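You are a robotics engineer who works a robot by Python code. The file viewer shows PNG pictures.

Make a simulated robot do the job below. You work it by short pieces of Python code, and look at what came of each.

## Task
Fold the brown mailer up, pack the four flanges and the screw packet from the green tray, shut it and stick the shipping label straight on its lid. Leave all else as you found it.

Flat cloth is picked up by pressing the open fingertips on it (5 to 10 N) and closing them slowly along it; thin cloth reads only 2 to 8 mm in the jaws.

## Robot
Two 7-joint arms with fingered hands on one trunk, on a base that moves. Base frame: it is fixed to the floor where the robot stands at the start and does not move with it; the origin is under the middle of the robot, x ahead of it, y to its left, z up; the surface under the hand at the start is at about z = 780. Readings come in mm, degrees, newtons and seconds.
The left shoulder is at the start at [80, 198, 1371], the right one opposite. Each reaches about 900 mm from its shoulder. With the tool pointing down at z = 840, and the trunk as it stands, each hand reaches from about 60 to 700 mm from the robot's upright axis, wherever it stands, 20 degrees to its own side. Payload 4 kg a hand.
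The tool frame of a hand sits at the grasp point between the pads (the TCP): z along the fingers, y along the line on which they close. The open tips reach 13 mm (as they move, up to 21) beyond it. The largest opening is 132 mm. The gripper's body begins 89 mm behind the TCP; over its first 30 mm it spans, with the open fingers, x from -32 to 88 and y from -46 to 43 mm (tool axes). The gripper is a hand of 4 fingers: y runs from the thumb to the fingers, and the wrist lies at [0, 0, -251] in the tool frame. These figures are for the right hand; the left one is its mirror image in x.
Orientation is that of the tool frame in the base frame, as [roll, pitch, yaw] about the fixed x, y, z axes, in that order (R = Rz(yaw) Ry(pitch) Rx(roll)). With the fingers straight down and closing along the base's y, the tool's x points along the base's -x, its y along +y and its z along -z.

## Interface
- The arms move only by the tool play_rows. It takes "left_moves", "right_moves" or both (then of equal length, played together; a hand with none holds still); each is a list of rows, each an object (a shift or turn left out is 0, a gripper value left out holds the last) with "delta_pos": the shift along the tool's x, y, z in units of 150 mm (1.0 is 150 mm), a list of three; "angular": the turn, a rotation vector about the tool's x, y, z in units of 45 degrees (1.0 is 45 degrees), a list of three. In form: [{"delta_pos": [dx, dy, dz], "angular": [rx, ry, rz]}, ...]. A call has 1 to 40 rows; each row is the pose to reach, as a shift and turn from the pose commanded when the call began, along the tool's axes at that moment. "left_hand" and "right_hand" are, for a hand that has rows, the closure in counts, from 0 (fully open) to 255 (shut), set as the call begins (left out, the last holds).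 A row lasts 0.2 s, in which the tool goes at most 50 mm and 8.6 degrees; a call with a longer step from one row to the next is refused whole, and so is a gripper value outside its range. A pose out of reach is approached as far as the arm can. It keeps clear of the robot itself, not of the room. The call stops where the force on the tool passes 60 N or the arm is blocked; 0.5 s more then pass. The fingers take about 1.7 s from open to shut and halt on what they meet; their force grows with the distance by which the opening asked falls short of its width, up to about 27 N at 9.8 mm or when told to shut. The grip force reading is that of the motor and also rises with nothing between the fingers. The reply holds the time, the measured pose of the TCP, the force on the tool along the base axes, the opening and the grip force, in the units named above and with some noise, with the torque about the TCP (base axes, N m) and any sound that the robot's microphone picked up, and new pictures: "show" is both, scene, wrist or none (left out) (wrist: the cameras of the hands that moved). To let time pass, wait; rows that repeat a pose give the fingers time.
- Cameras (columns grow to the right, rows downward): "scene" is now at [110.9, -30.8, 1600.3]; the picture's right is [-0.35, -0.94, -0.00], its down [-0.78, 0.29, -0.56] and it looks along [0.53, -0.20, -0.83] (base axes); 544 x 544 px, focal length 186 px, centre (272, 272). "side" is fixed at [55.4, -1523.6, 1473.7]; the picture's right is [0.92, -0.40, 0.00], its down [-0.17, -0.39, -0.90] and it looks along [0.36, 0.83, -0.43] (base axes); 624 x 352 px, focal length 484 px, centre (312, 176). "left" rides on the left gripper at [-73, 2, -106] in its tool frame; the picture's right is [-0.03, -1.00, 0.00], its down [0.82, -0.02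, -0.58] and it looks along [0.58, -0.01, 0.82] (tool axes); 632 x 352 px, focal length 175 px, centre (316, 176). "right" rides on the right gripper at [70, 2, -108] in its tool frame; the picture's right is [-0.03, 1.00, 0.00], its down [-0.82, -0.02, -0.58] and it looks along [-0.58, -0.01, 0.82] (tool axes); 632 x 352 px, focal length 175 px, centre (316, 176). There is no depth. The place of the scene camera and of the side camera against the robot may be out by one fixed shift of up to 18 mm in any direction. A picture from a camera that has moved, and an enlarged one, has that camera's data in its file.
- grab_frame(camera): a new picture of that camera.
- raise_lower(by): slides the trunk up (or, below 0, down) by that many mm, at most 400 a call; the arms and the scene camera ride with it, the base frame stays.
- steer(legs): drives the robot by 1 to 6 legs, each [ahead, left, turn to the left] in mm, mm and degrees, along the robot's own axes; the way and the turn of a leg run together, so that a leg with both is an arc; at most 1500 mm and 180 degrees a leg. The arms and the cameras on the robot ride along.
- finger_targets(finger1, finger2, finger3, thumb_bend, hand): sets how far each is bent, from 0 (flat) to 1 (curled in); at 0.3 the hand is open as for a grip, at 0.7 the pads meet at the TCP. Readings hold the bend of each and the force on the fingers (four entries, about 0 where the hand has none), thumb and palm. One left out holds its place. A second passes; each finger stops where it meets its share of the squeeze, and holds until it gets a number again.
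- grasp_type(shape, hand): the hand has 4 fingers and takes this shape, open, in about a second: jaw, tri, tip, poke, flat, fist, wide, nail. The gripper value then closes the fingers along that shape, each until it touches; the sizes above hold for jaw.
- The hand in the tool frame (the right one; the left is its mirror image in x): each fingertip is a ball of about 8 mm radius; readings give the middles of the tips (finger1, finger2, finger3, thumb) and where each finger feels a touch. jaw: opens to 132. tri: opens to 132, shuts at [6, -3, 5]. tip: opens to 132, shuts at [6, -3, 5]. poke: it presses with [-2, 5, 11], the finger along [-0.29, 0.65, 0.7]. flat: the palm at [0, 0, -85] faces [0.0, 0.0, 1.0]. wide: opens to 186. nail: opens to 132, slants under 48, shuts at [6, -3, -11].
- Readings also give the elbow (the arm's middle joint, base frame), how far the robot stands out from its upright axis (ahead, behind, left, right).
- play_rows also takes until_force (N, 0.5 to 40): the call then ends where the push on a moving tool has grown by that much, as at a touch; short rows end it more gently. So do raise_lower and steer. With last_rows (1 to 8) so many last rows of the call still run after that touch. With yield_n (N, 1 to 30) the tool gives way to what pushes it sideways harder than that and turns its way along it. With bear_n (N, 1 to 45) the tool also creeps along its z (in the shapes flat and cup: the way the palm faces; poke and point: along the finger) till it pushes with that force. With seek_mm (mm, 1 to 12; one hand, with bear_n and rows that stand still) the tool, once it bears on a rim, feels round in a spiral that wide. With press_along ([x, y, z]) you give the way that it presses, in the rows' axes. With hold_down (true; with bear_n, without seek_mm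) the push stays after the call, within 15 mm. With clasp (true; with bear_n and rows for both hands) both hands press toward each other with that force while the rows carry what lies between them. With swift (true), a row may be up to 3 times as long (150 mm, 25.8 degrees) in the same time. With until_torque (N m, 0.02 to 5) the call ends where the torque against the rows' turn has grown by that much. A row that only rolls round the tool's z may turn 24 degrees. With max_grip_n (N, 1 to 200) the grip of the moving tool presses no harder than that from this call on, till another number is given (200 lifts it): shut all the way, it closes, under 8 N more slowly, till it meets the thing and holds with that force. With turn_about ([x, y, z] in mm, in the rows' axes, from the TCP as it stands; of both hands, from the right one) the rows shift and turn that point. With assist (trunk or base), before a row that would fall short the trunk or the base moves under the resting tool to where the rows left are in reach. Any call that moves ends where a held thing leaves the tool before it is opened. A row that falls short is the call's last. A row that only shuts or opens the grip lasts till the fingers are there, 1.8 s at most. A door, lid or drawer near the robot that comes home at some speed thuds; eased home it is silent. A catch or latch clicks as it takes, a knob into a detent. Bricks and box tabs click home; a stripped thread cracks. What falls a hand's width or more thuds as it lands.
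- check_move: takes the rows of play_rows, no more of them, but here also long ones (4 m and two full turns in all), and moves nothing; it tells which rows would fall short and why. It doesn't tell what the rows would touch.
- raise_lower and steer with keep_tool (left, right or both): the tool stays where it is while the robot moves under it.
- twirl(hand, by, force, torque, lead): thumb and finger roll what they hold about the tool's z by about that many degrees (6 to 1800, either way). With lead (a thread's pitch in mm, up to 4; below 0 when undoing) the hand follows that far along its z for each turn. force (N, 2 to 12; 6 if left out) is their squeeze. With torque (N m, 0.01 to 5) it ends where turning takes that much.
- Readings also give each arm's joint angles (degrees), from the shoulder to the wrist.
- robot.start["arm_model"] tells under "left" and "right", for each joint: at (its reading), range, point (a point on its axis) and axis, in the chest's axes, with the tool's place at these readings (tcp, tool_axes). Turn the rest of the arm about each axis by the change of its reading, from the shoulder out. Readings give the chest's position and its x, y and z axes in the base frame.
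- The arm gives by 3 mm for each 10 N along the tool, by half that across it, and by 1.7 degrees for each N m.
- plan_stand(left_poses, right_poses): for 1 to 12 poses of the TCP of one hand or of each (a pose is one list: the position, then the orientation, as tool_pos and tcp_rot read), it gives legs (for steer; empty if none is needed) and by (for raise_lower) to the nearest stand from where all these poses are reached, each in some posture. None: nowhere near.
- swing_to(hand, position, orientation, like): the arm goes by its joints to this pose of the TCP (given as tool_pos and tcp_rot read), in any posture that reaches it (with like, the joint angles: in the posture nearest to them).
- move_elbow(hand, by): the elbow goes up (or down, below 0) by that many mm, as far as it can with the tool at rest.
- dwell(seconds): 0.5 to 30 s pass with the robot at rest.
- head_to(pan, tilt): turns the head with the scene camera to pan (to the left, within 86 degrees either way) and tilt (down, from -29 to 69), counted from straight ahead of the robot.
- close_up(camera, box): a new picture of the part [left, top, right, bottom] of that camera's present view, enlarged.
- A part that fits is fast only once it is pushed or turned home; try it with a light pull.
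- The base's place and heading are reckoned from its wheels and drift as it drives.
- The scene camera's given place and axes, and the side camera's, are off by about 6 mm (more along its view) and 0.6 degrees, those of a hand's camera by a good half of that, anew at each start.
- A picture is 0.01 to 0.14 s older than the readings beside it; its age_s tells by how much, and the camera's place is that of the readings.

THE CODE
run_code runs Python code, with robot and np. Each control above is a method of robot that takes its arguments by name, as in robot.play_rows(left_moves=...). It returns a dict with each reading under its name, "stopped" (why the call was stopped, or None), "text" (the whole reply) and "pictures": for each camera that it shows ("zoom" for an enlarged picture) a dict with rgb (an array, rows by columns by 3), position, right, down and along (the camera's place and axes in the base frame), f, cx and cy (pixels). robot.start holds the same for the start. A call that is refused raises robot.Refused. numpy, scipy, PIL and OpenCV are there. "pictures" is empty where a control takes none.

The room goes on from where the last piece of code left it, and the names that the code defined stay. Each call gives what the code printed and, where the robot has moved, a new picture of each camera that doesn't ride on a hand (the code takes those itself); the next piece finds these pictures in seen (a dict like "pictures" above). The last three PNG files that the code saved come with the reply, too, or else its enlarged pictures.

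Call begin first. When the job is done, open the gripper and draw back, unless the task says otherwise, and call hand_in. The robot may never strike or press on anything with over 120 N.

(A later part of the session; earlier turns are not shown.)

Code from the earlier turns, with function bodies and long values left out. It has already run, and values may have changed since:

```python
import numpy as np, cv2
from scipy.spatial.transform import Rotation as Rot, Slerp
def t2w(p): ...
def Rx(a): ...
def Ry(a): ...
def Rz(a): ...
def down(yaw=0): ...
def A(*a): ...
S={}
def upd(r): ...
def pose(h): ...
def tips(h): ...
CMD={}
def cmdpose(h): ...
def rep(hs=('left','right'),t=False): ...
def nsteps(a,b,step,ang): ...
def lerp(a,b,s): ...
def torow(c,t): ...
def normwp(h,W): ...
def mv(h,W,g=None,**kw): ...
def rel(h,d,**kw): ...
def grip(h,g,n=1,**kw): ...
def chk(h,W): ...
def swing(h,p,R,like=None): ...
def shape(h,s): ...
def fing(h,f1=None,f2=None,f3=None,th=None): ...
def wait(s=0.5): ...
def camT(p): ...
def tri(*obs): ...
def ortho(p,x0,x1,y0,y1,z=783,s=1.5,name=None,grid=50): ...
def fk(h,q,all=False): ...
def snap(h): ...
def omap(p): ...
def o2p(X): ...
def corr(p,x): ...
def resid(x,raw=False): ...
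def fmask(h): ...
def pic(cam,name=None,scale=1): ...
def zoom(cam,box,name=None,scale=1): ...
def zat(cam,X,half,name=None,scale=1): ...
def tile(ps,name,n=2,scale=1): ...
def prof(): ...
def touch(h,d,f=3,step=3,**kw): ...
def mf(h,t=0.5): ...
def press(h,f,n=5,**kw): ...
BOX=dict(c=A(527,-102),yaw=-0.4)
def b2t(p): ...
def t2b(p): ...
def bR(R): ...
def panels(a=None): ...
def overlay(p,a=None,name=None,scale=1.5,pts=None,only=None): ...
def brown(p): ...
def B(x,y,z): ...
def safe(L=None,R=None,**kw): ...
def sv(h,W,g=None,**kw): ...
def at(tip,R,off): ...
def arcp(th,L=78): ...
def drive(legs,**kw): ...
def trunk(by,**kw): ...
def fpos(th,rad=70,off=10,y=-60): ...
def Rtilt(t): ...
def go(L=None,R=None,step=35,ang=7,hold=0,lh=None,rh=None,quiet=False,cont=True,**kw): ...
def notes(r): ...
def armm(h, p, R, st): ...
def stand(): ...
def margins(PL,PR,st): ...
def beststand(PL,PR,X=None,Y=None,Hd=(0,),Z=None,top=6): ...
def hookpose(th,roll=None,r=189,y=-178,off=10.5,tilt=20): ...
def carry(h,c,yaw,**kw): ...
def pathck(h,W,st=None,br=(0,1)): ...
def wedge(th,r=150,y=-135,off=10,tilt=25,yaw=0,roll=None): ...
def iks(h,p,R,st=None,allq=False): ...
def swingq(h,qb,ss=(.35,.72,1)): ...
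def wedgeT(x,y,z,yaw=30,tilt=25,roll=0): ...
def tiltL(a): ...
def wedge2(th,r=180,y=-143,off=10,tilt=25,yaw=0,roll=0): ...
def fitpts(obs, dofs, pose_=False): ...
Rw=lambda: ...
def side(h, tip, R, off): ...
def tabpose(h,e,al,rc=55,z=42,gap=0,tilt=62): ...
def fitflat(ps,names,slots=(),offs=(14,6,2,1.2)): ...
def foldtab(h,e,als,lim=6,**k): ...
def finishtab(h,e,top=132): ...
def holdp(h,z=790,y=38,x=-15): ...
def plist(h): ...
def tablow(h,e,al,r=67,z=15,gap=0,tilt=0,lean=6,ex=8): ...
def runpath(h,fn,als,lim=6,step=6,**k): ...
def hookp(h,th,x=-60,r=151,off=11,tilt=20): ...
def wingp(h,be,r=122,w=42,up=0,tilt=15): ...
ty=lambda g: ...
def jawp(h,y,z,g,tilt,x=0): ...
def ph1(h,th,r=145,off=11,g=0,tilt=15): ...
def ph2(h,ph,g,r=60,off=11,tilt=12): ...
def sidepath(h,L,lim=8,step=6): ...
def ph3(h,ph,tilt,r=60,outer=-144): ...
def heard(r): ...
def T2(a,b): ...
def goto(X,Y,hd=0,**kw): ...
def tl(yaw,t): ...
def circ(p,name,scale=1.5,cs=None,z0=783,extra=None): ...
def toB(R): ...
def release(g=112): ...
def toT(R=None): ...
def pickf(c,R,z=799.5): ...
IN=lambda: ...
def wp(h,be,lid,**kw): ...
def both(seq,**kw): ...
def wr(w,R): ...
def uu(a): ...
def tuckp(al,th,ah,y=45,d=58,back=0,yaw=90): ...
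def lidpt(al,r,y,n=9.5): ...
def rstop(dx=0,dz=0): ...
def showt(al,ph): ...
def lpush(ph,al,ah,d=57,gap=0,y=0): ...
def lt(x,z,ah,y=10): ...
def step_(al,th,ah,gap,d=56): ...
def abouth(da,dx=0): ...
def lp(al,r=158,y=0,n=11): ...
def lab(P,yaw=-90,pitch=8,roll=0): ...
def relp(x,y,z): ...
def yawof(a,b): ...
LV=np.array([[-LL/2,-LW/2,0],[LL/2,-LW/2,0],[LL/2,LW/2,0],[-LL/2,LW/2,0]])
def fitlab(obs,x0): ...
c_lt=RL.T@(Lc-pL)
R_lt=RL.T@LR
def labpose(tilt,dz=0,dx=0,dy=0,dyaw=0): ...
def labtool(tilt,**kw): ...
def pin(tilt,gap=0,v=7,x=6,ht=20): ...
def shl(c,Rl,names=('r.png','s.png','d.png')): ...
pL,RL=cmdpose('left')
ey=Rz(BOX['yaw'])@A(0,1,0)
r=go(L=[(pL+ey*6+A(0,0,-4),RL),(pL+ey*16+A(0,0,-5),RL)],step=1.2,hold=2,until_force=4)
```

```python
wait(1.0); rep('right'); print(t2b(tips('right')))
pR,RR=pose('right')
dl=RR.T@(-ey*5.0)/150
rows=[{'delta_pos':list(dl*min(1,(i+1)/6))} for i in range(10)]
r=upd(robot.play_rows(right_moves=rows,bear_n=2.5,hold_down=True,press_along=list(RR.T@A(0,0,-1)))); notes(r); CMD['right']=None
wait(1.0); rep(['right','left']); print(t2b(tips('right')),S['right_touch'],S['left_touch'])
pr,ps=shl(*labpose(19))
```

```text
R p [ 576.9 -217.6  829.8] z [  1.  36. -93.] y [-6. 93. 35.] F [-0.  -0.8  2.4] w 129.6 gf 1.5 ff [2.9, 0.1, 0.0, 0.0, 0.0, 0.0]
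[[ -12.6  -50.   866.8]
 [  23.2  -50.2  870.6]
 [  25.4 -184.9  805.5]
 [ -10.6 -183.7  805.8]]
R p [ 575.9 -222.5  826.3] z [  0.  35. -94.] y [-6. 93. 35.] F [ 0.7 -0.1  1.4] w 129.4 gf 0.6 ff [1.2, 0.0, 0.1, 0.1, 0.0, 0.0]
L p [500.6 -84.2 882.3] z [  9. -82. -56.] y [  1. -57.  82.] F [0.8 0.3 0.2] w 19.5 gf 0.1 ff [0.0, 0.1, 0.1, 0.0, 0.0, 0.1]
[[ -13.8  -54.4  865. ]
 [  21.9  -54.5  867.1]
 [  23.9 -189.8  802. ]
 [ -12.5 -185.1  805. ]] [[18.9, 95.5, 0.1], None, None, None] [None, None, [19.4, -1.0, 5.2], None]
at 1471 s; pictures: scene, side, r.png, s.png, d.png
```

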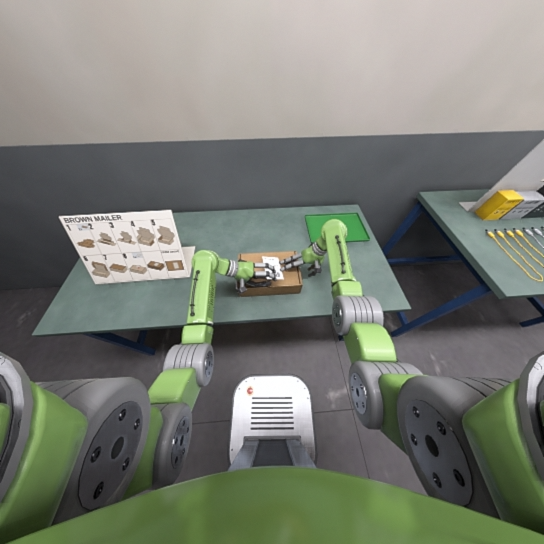

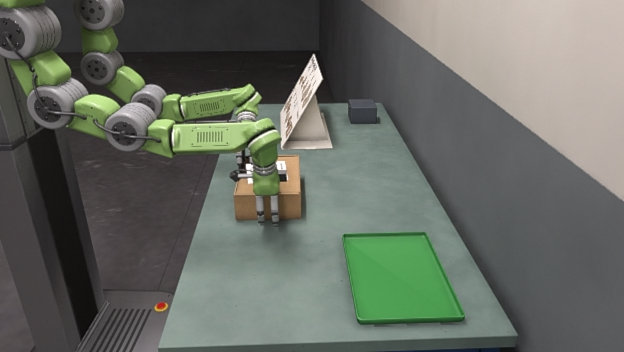

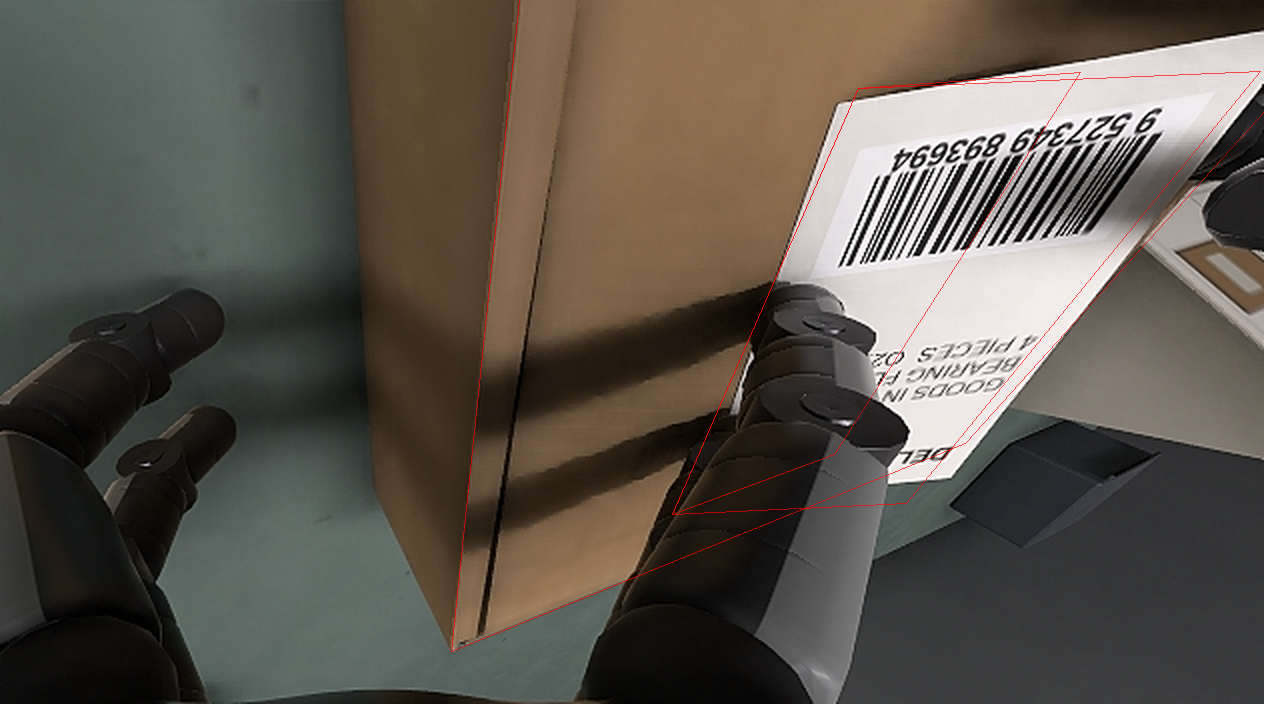

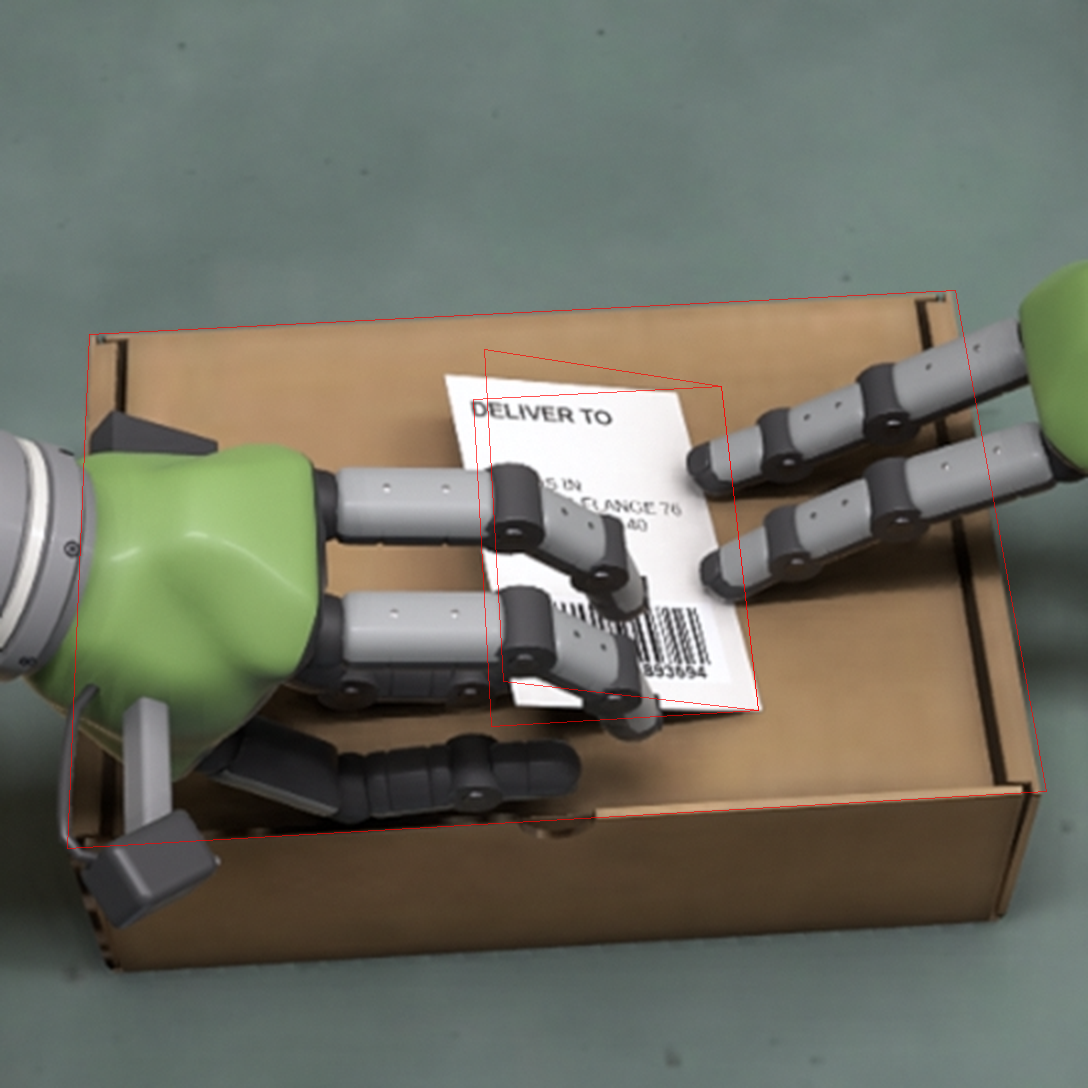

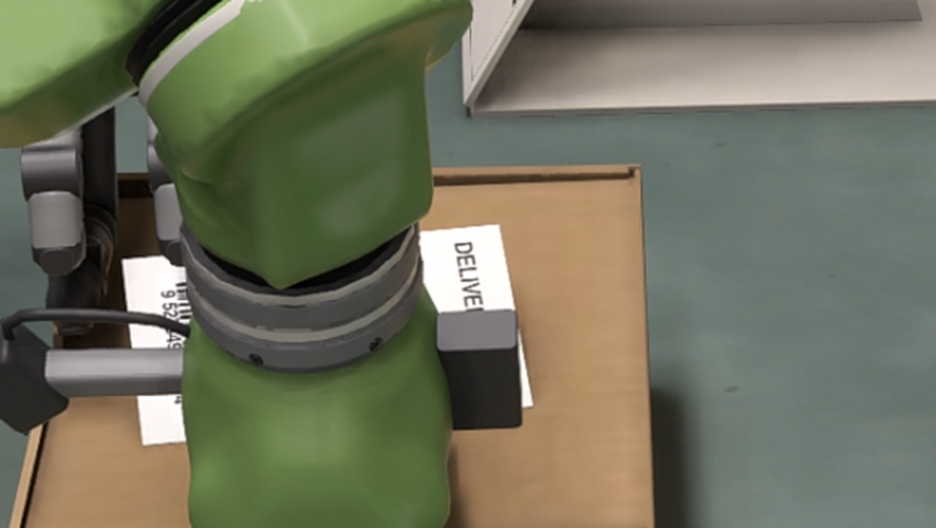

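```python
r=grip('left',255,8,max_grip_n=15)
print(t2b(tips('left')),S['left_touch']); rep('right')
pR,RR=pose('right'); CMD['right']=None
r=go(R=[(pR+A(0,0,8)-ey*2,RR),(pR+A(0,0,55)-ey*25,RR)],step=8,hold=1)
pL,RL=cmdpose('left')
r=go(L=[(pL+A(0,0,16),RL)],step=4,hold=2)
print(t2b(tips('left')),S['left_touch'])
pr,ps=shl(*labpose(33,dz=6))
```

```text
L p [500.6 -84.3 882.5] z [  9. -82. -56.] y [  1. -57.  82.] F [ 0.3 -1.3  0.6] w 0.0 gf 15.2 ff [0.0, 13.5, 13.0, 0.1, 0.0, 0.0]
[[-80.3  -7.5 884.5]
 [-44.7  -7.1 886. ]
 [-44.7  -0.7 877.7]
 [-80.8  -1.  877.1]] [None, [17.5, 1.4, 4.4], [19.3, 1.3, 4.2], None]
R p [ 576.9 -223.3  824.6] z [  0.  35. -94.] y [-6. 93. 35.] F [-0.   0.4  0.6] w 132.1 gf 0.0 ff [1.1, 0.1, 0.0, 0.0, 0.0, 0.0]
R p [ 577.7 -246.2  879.4] z [  0.  35. -94.] y [-6. 94. 35.] F [ 0.6  0.  -0.4] w 130.9 gf 0.0 ff [0.1, 0.0, 0.0, 0.0, 0.0, 0.0]
L p [500.  -83.2 898. ] z [  9. -82. -56.] y [  1. -57.  82.] F [-0.5  0.9 -0.3] w 0.0 gf 15.1 ff [0.0, 13.6, 13.5, 0.0, 0.0, 0.0]
[[-80.8  -6.4 900. ]
 [-45.3  -6.  901.5]
 [-45.2   0.4 893.2]
 [-81.4   0.1 892.6]] [None, [18.0, 2.6, 5.6], [19.4, 1.3, 3.5], None]
at 1477 s; pictures: scene, side, r.png, s.png, d.png
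```

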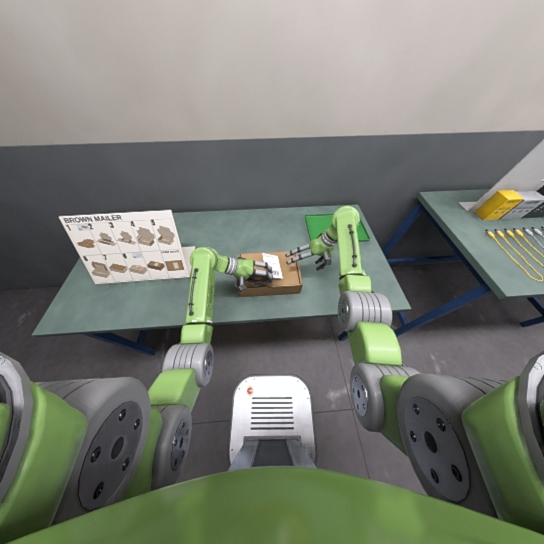

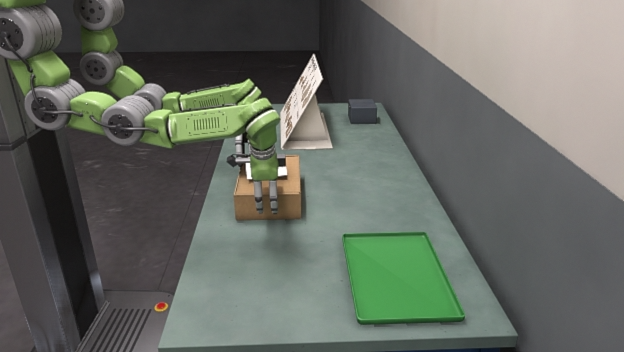

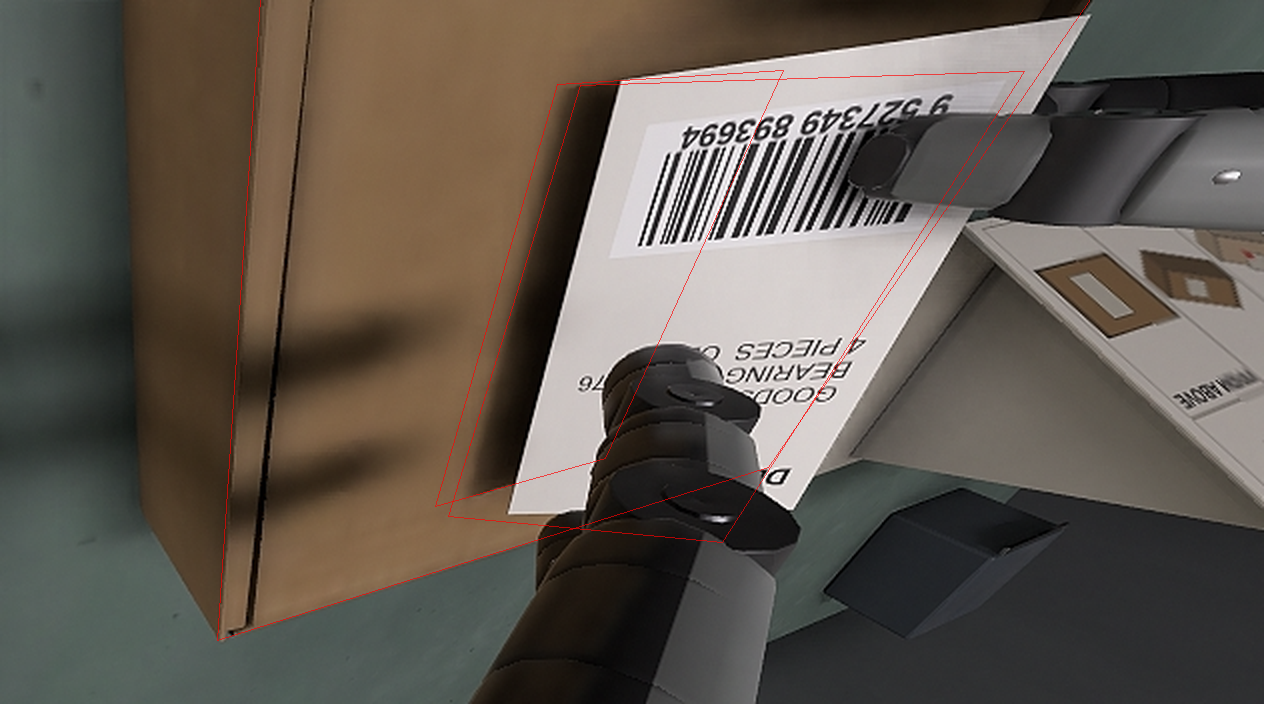

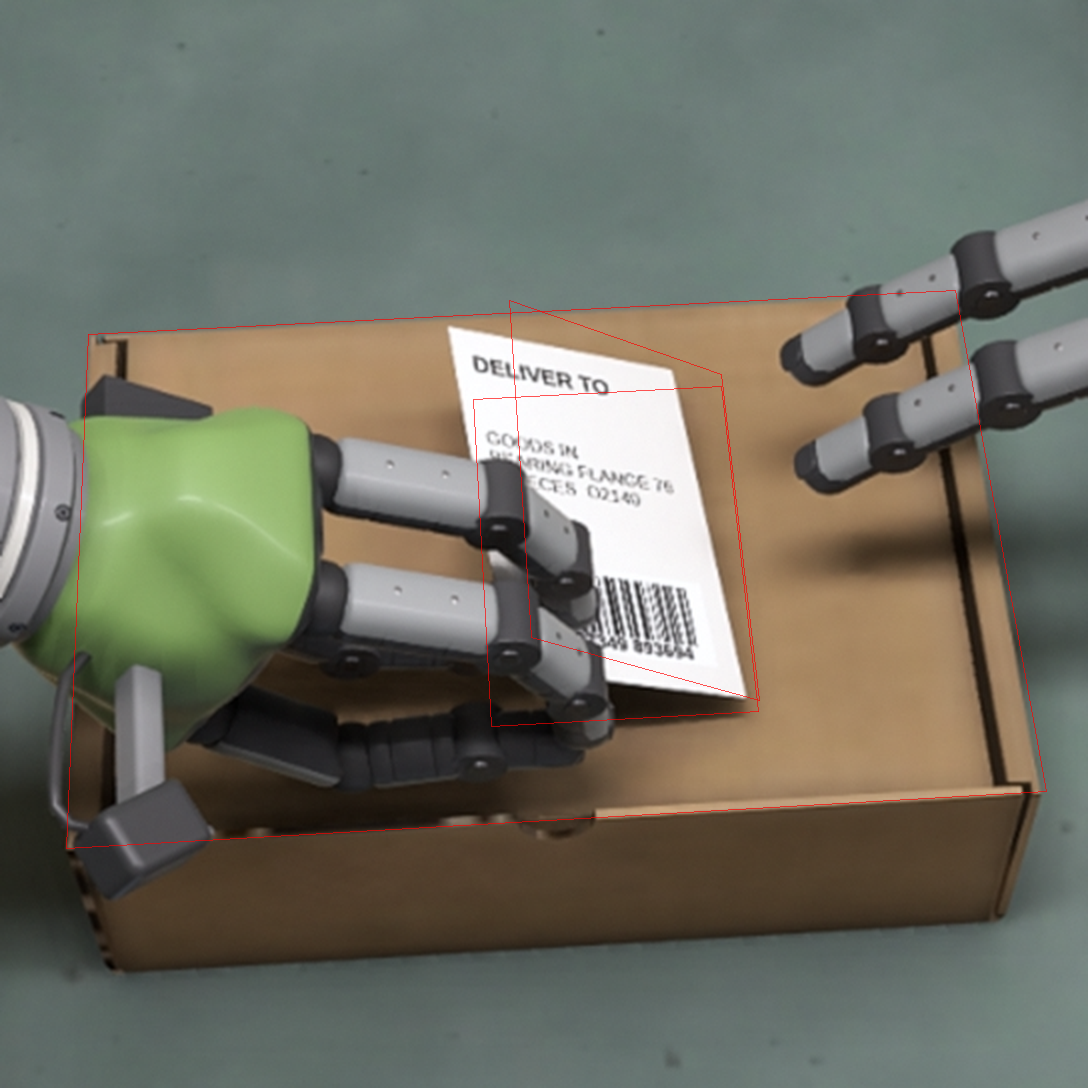

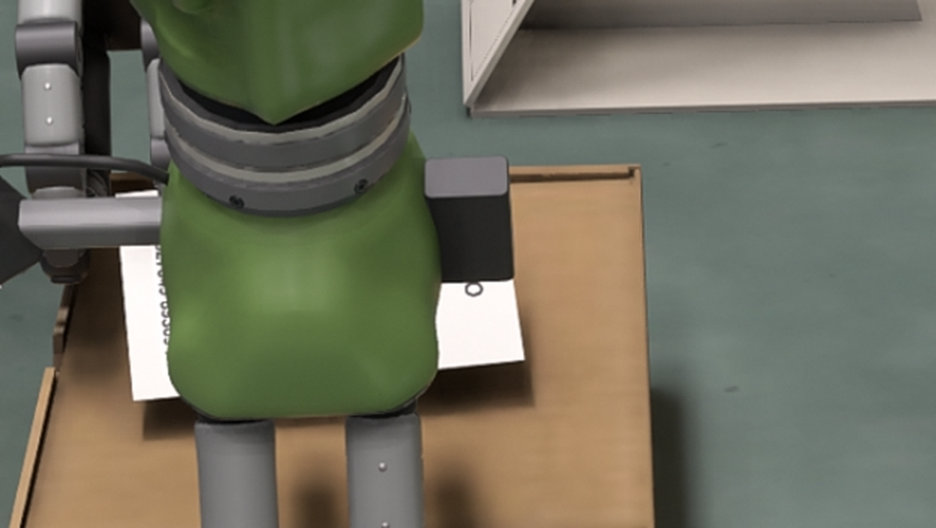

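```python
obs=[(pr,2,0,617,80),(pr,2,1,509,513),(pr,2,3,1090,15),(pr,2,(2,3),792,510),(ps,2,2,448,326),(ps,2,1,672,370),(ps,2,0,748,700)]
c,Rl=fitlab(obs,list(B(-3,-15,890))+[25,0,8])
print(t2b(c), Rot.from_matrix(Rz(-BOX['yaw'])@Rl).as_euler('xyz',degrees=True))
print(t2b(c+LV@Rl.T))
pL,RL=pose('left')
old=(c_lt.copy(),R_lt.copy())
c_lt=RL.T@(c-pL); R_lt=RL.T@Rl
print(old[0],c_lt, np.degrees(Rot.from_matrix(old[1].T@R_lt).as_rotvec()))
print('pinch in label',Rl.T@((tips('left')[1]+tips('left')[2])/2-c))
for t in (24,26,28):
    p_,R_=labtool(t); print(t,t2b(p_),(R_[:,2]*100).round(),(R_[:,1]*100).round(),(R_[:,0]*100).round())
p_,R_=(lambda cc,RR_:(cc-RR_@old[1].T@old[0],RR_@old[1].T))(*labpose(33)); print('old',t2b(p_),(R_[:,2]*100).round(),(R_[:,0]*100).round())
pr,ps=shl(c,Rl)
```

```text
label [558.  -97.6 890.7  29.6  -2.5   9.3] rms 2.2
[ -5.9 -15.6 890.7] [29.6 -2.5  6.1]
[[-58.4 -54.5 869.4]
 [ 55.3 -42.3 874.5]
 [ 46.6  23.3 912. ]
 [-67.1  11.  906.9]]
[61.8 -1.1 17.6] [56.3  2.6 21.1] [-3.1  2.3  5.5]
pinch in label [-37.4  18.8  -1.1]
24 [-55.1   0.6 881.5] [ -1. -88. -48.] [ -4. -48.  88.] [100.  -3.   4.]
26 [-55.2  -0.2 883.6] [ -1. -86. -51.] [ -4. -51.  86.] [100.  -3.   3.]
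28 [-55.3  -1.1 885.6] [ -1. -84. -54.] [ -4. -54.  84.] [100.  -3.   3.]
old [-63.1 -13.9 889.1] [  9. -82. -57.] [100.   7.   4.]
at 1477 s; pictures: r.png, s.png, d.png
```

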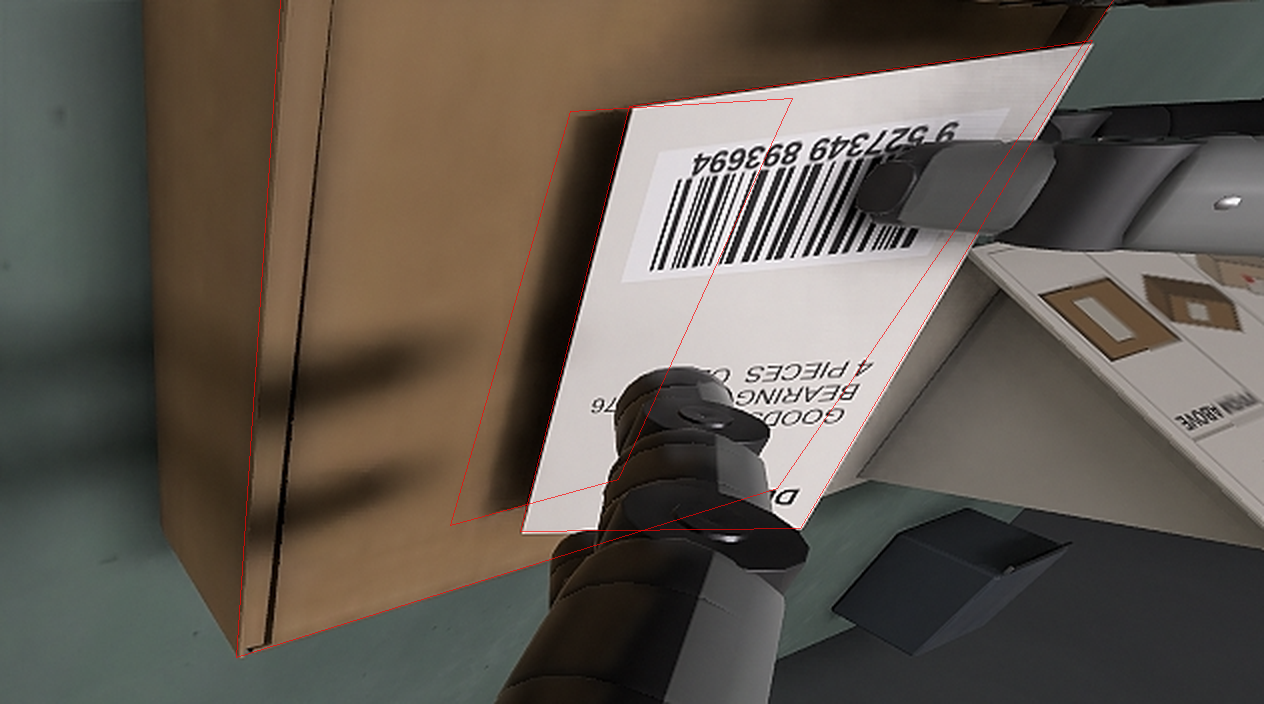

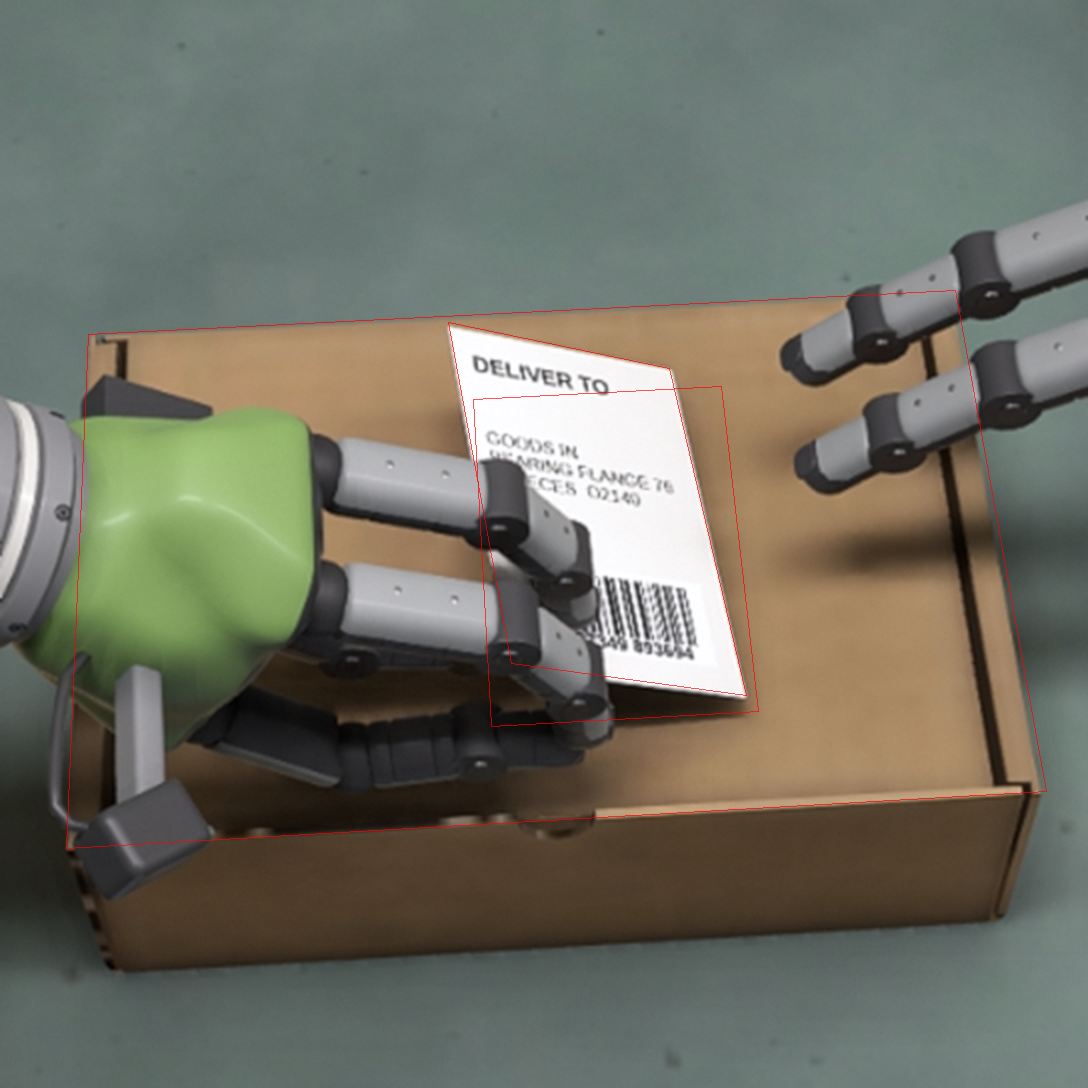

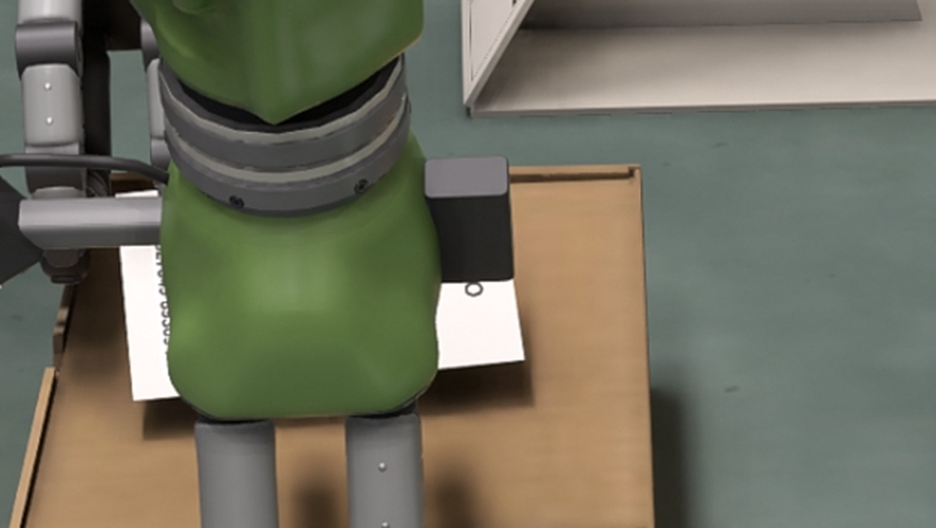

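```python
r=sv('left',[labtool(30,dz=12),labtool(30,dz=5)],step=5,ang=2,hold=2,until_force=4)
pR,RR=cmdpose('right')
r=go(R=[(pR+A(0,0,30)-ey*15,RR)],step=15)
shape('right','wide'); wait(0.5)
for i in range(3):
    wait(0.5); print(S['right_fingertips'],S['right_bend'])
pr,ps=shl(*labpose(30,dz=5))
```

```text
L p [507.7 -86.1 892.2] z [ -1. -82. -57.] y [ -4. -57.  82.] F [ 0.3 -1.1 -0.5] w 0.0 gf 14.9 ff [0.0, 13.5, 13.5, 0.0, 0.1, 0.0]
R p [ 580.  -262.5  908.7] z [  1.  35. -94.] y [-6. 94. 35.] F [-0.4 -0.3  0.6] w 130.9 gf 0.0 ff [0.0, 0.0, 0.0, 0.1, 0.0, 0.0]
[[19.0, 101.6, -11.6], [-17.4, 102.7, -13.7], [-18.6, -101.9, -12.4], [18.0, -101.2, -13.9]] [0.02, 0.02, 0.02, 0.0]
[[19.0, 101.6, -11.6], [-17.4, 102.7, -13.7], [-18.6, -101.9, -12.4], [18.0, -101.2, -13.9]] [0.02, 0.02, 0.02, 0.0]
[[19.0, 101.6, -11.6], [-17.4, 102.7, -13.7], [-18.6, -101.9, -12.4], [18.0, -101.2, -13.9]] [0.02, 0.02, 0.02, 0.0]
at 1482 s; pictures: scene, side, r.png, s.png, d.png
```

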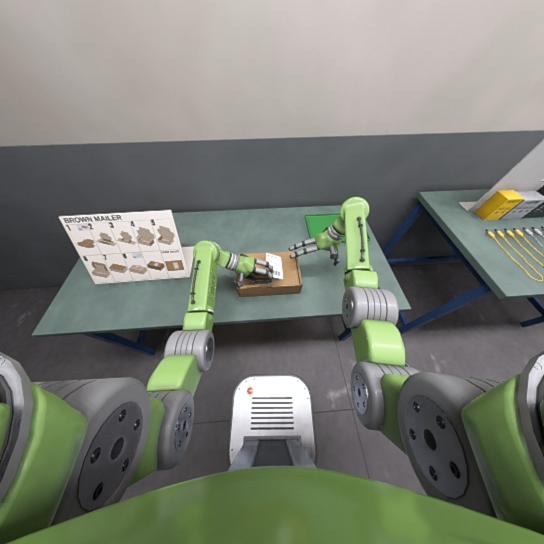

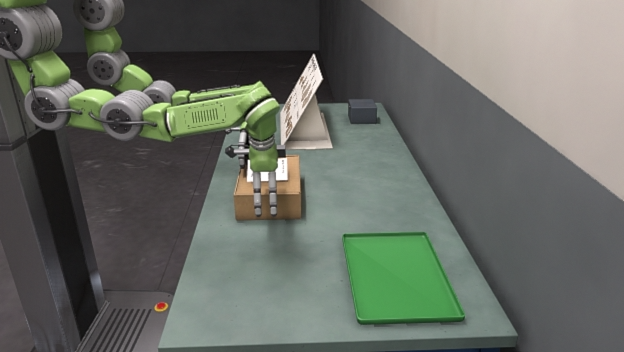

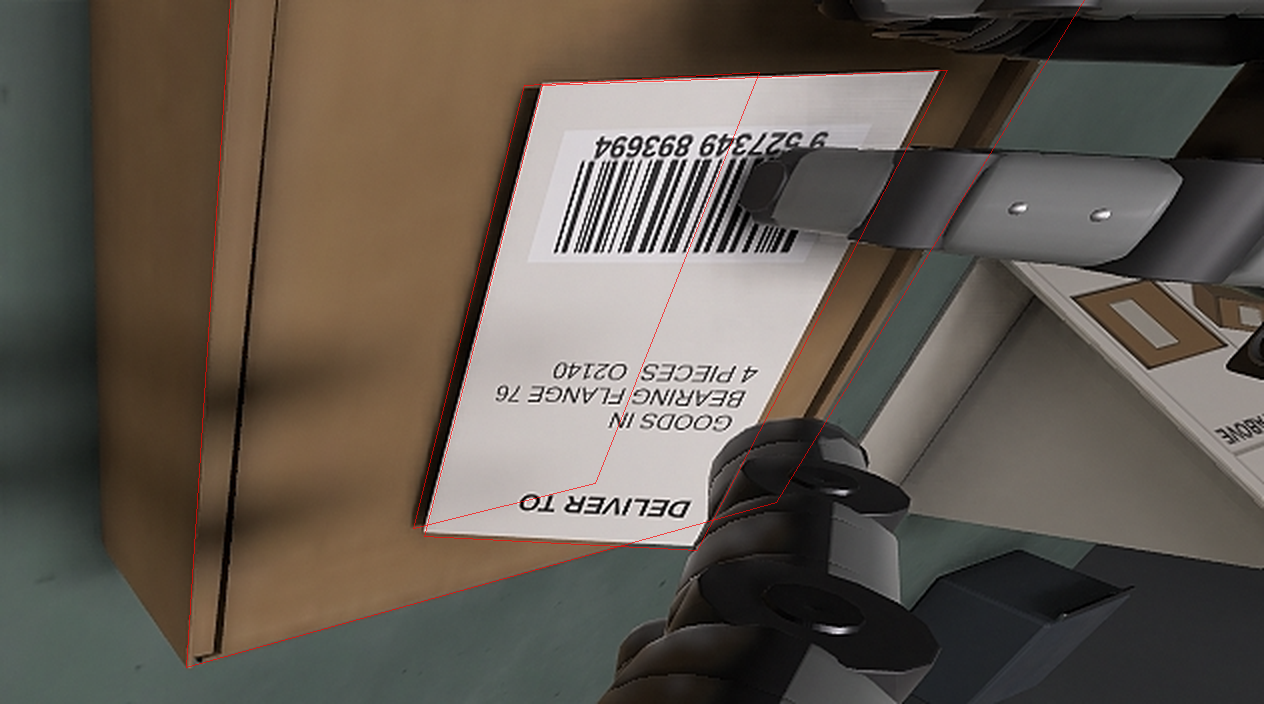

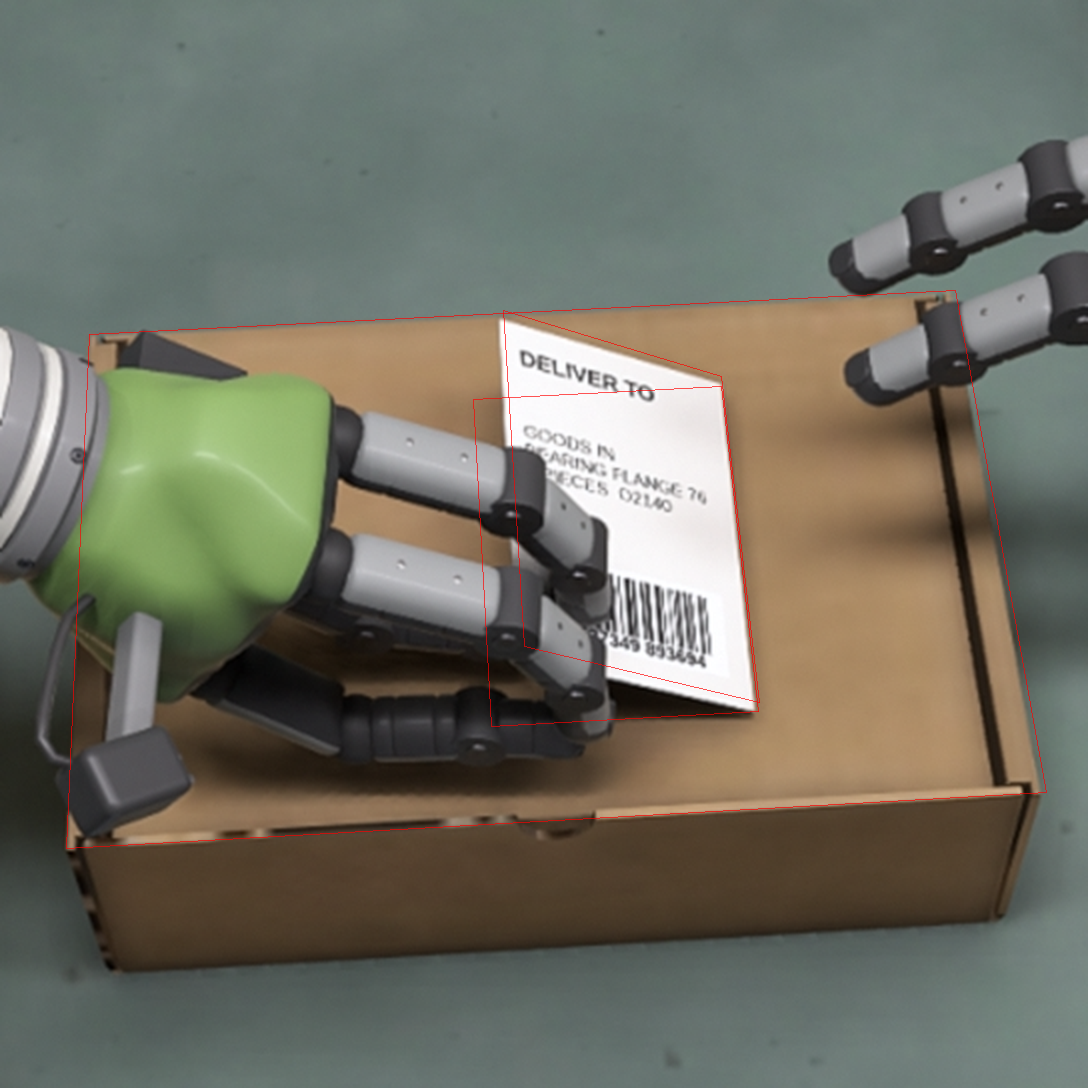

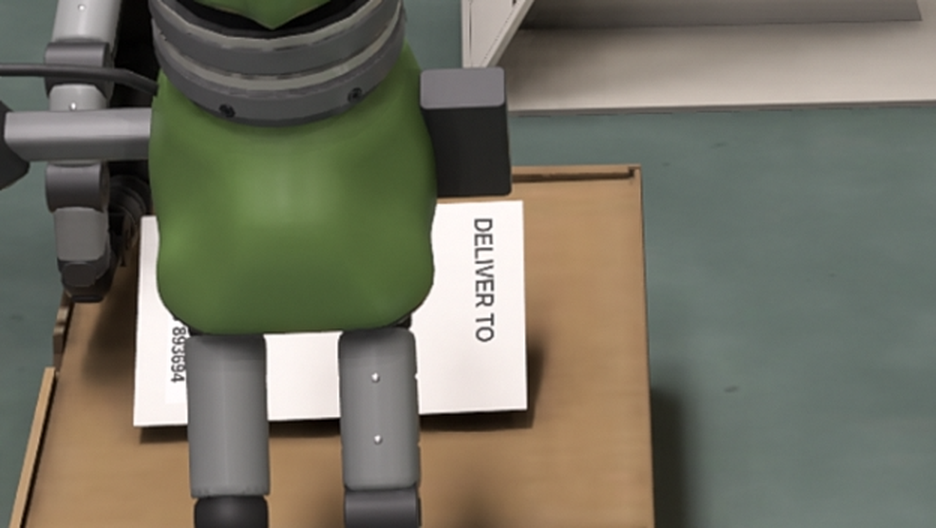

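```python
FT=np.array(S['right_fingertips'])
def pin2(tilt,gap=0,v=9,x=4,ht=15,dz=0,dy=0):
    c,Rl=labpose(tilt); P=c+Rl@A(x,v-38,8+gap)+A(0,0,dz)+ey*dy
    R_=bR(Ry(-1.6)@Rx(ht)@down(0)); d=R_@(FT[1]-FT[0]); d/=np.linalg.norm(d); e=Rl[:,0]
    ax=np.cross(d,e); R_=Rot.from_rotvec(ax/np.linalg.norm(ax)*np.arcsin(np.linalg.norm(ax))).as_matrix()@R_
    return (P-R_@(FT[0]+FT[1])/2,R_)
p_,R_=pin2(30); print(t2b(p_+FT@R_.T))
r=go(L=[labtool(30,dz=-1.2,dx=1.0,dy=-0.5)],step=1.5,hold=3,until_force=3)
r=sv('right',[pin2(30,dz=25),pin2(30,dz=4)],step=10,ang=3,hold=3,until_force=4)
print(t2b(tips('right'))); print(t2b(tips('left')))
pr,ps=shl(*labpose(30))
```

```text
[[ -14.6  -54.7  871.2]
 [  21.9  -54.7  872.2]
 [  18.4 -252.   818. ]
 [ -18.1 -251.2  821. ]]
L p [508.4 -86.8 885.1] z [ -1. -82. -57.] y [ -4. -57.  82.] F [-0.2 -0.2  0. ] w 0.0 gf 15.0 ff [0.0, 13.6, 13.5, 0.0, 0.0, 0.0]
R p [ 573.2 -232.3  837.9] z [ -5.  25. -97.] y [-4. 97. 25.] F [0.3 0.4 0.5] w 186.0 gf 0.0 ff [0.1, 0.0, 0.0, 0.0, 0.0, 0.1]
[[ -15.2  -55.4  875.4]
 [  21.2  -55.1  876.4]
 [  19.2 -252.8  823.6]
 [ -17.3 -252.2  826.5]]
[[-73.5  -8.3 887.4]
 [-38.1 -12.  888.4]
 [-37.5  -5.5 880.1]
 [-73.4  -1.7 880.1]]
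at 1488 s; pictures: scene, side, r.png, s.png, d.png
```

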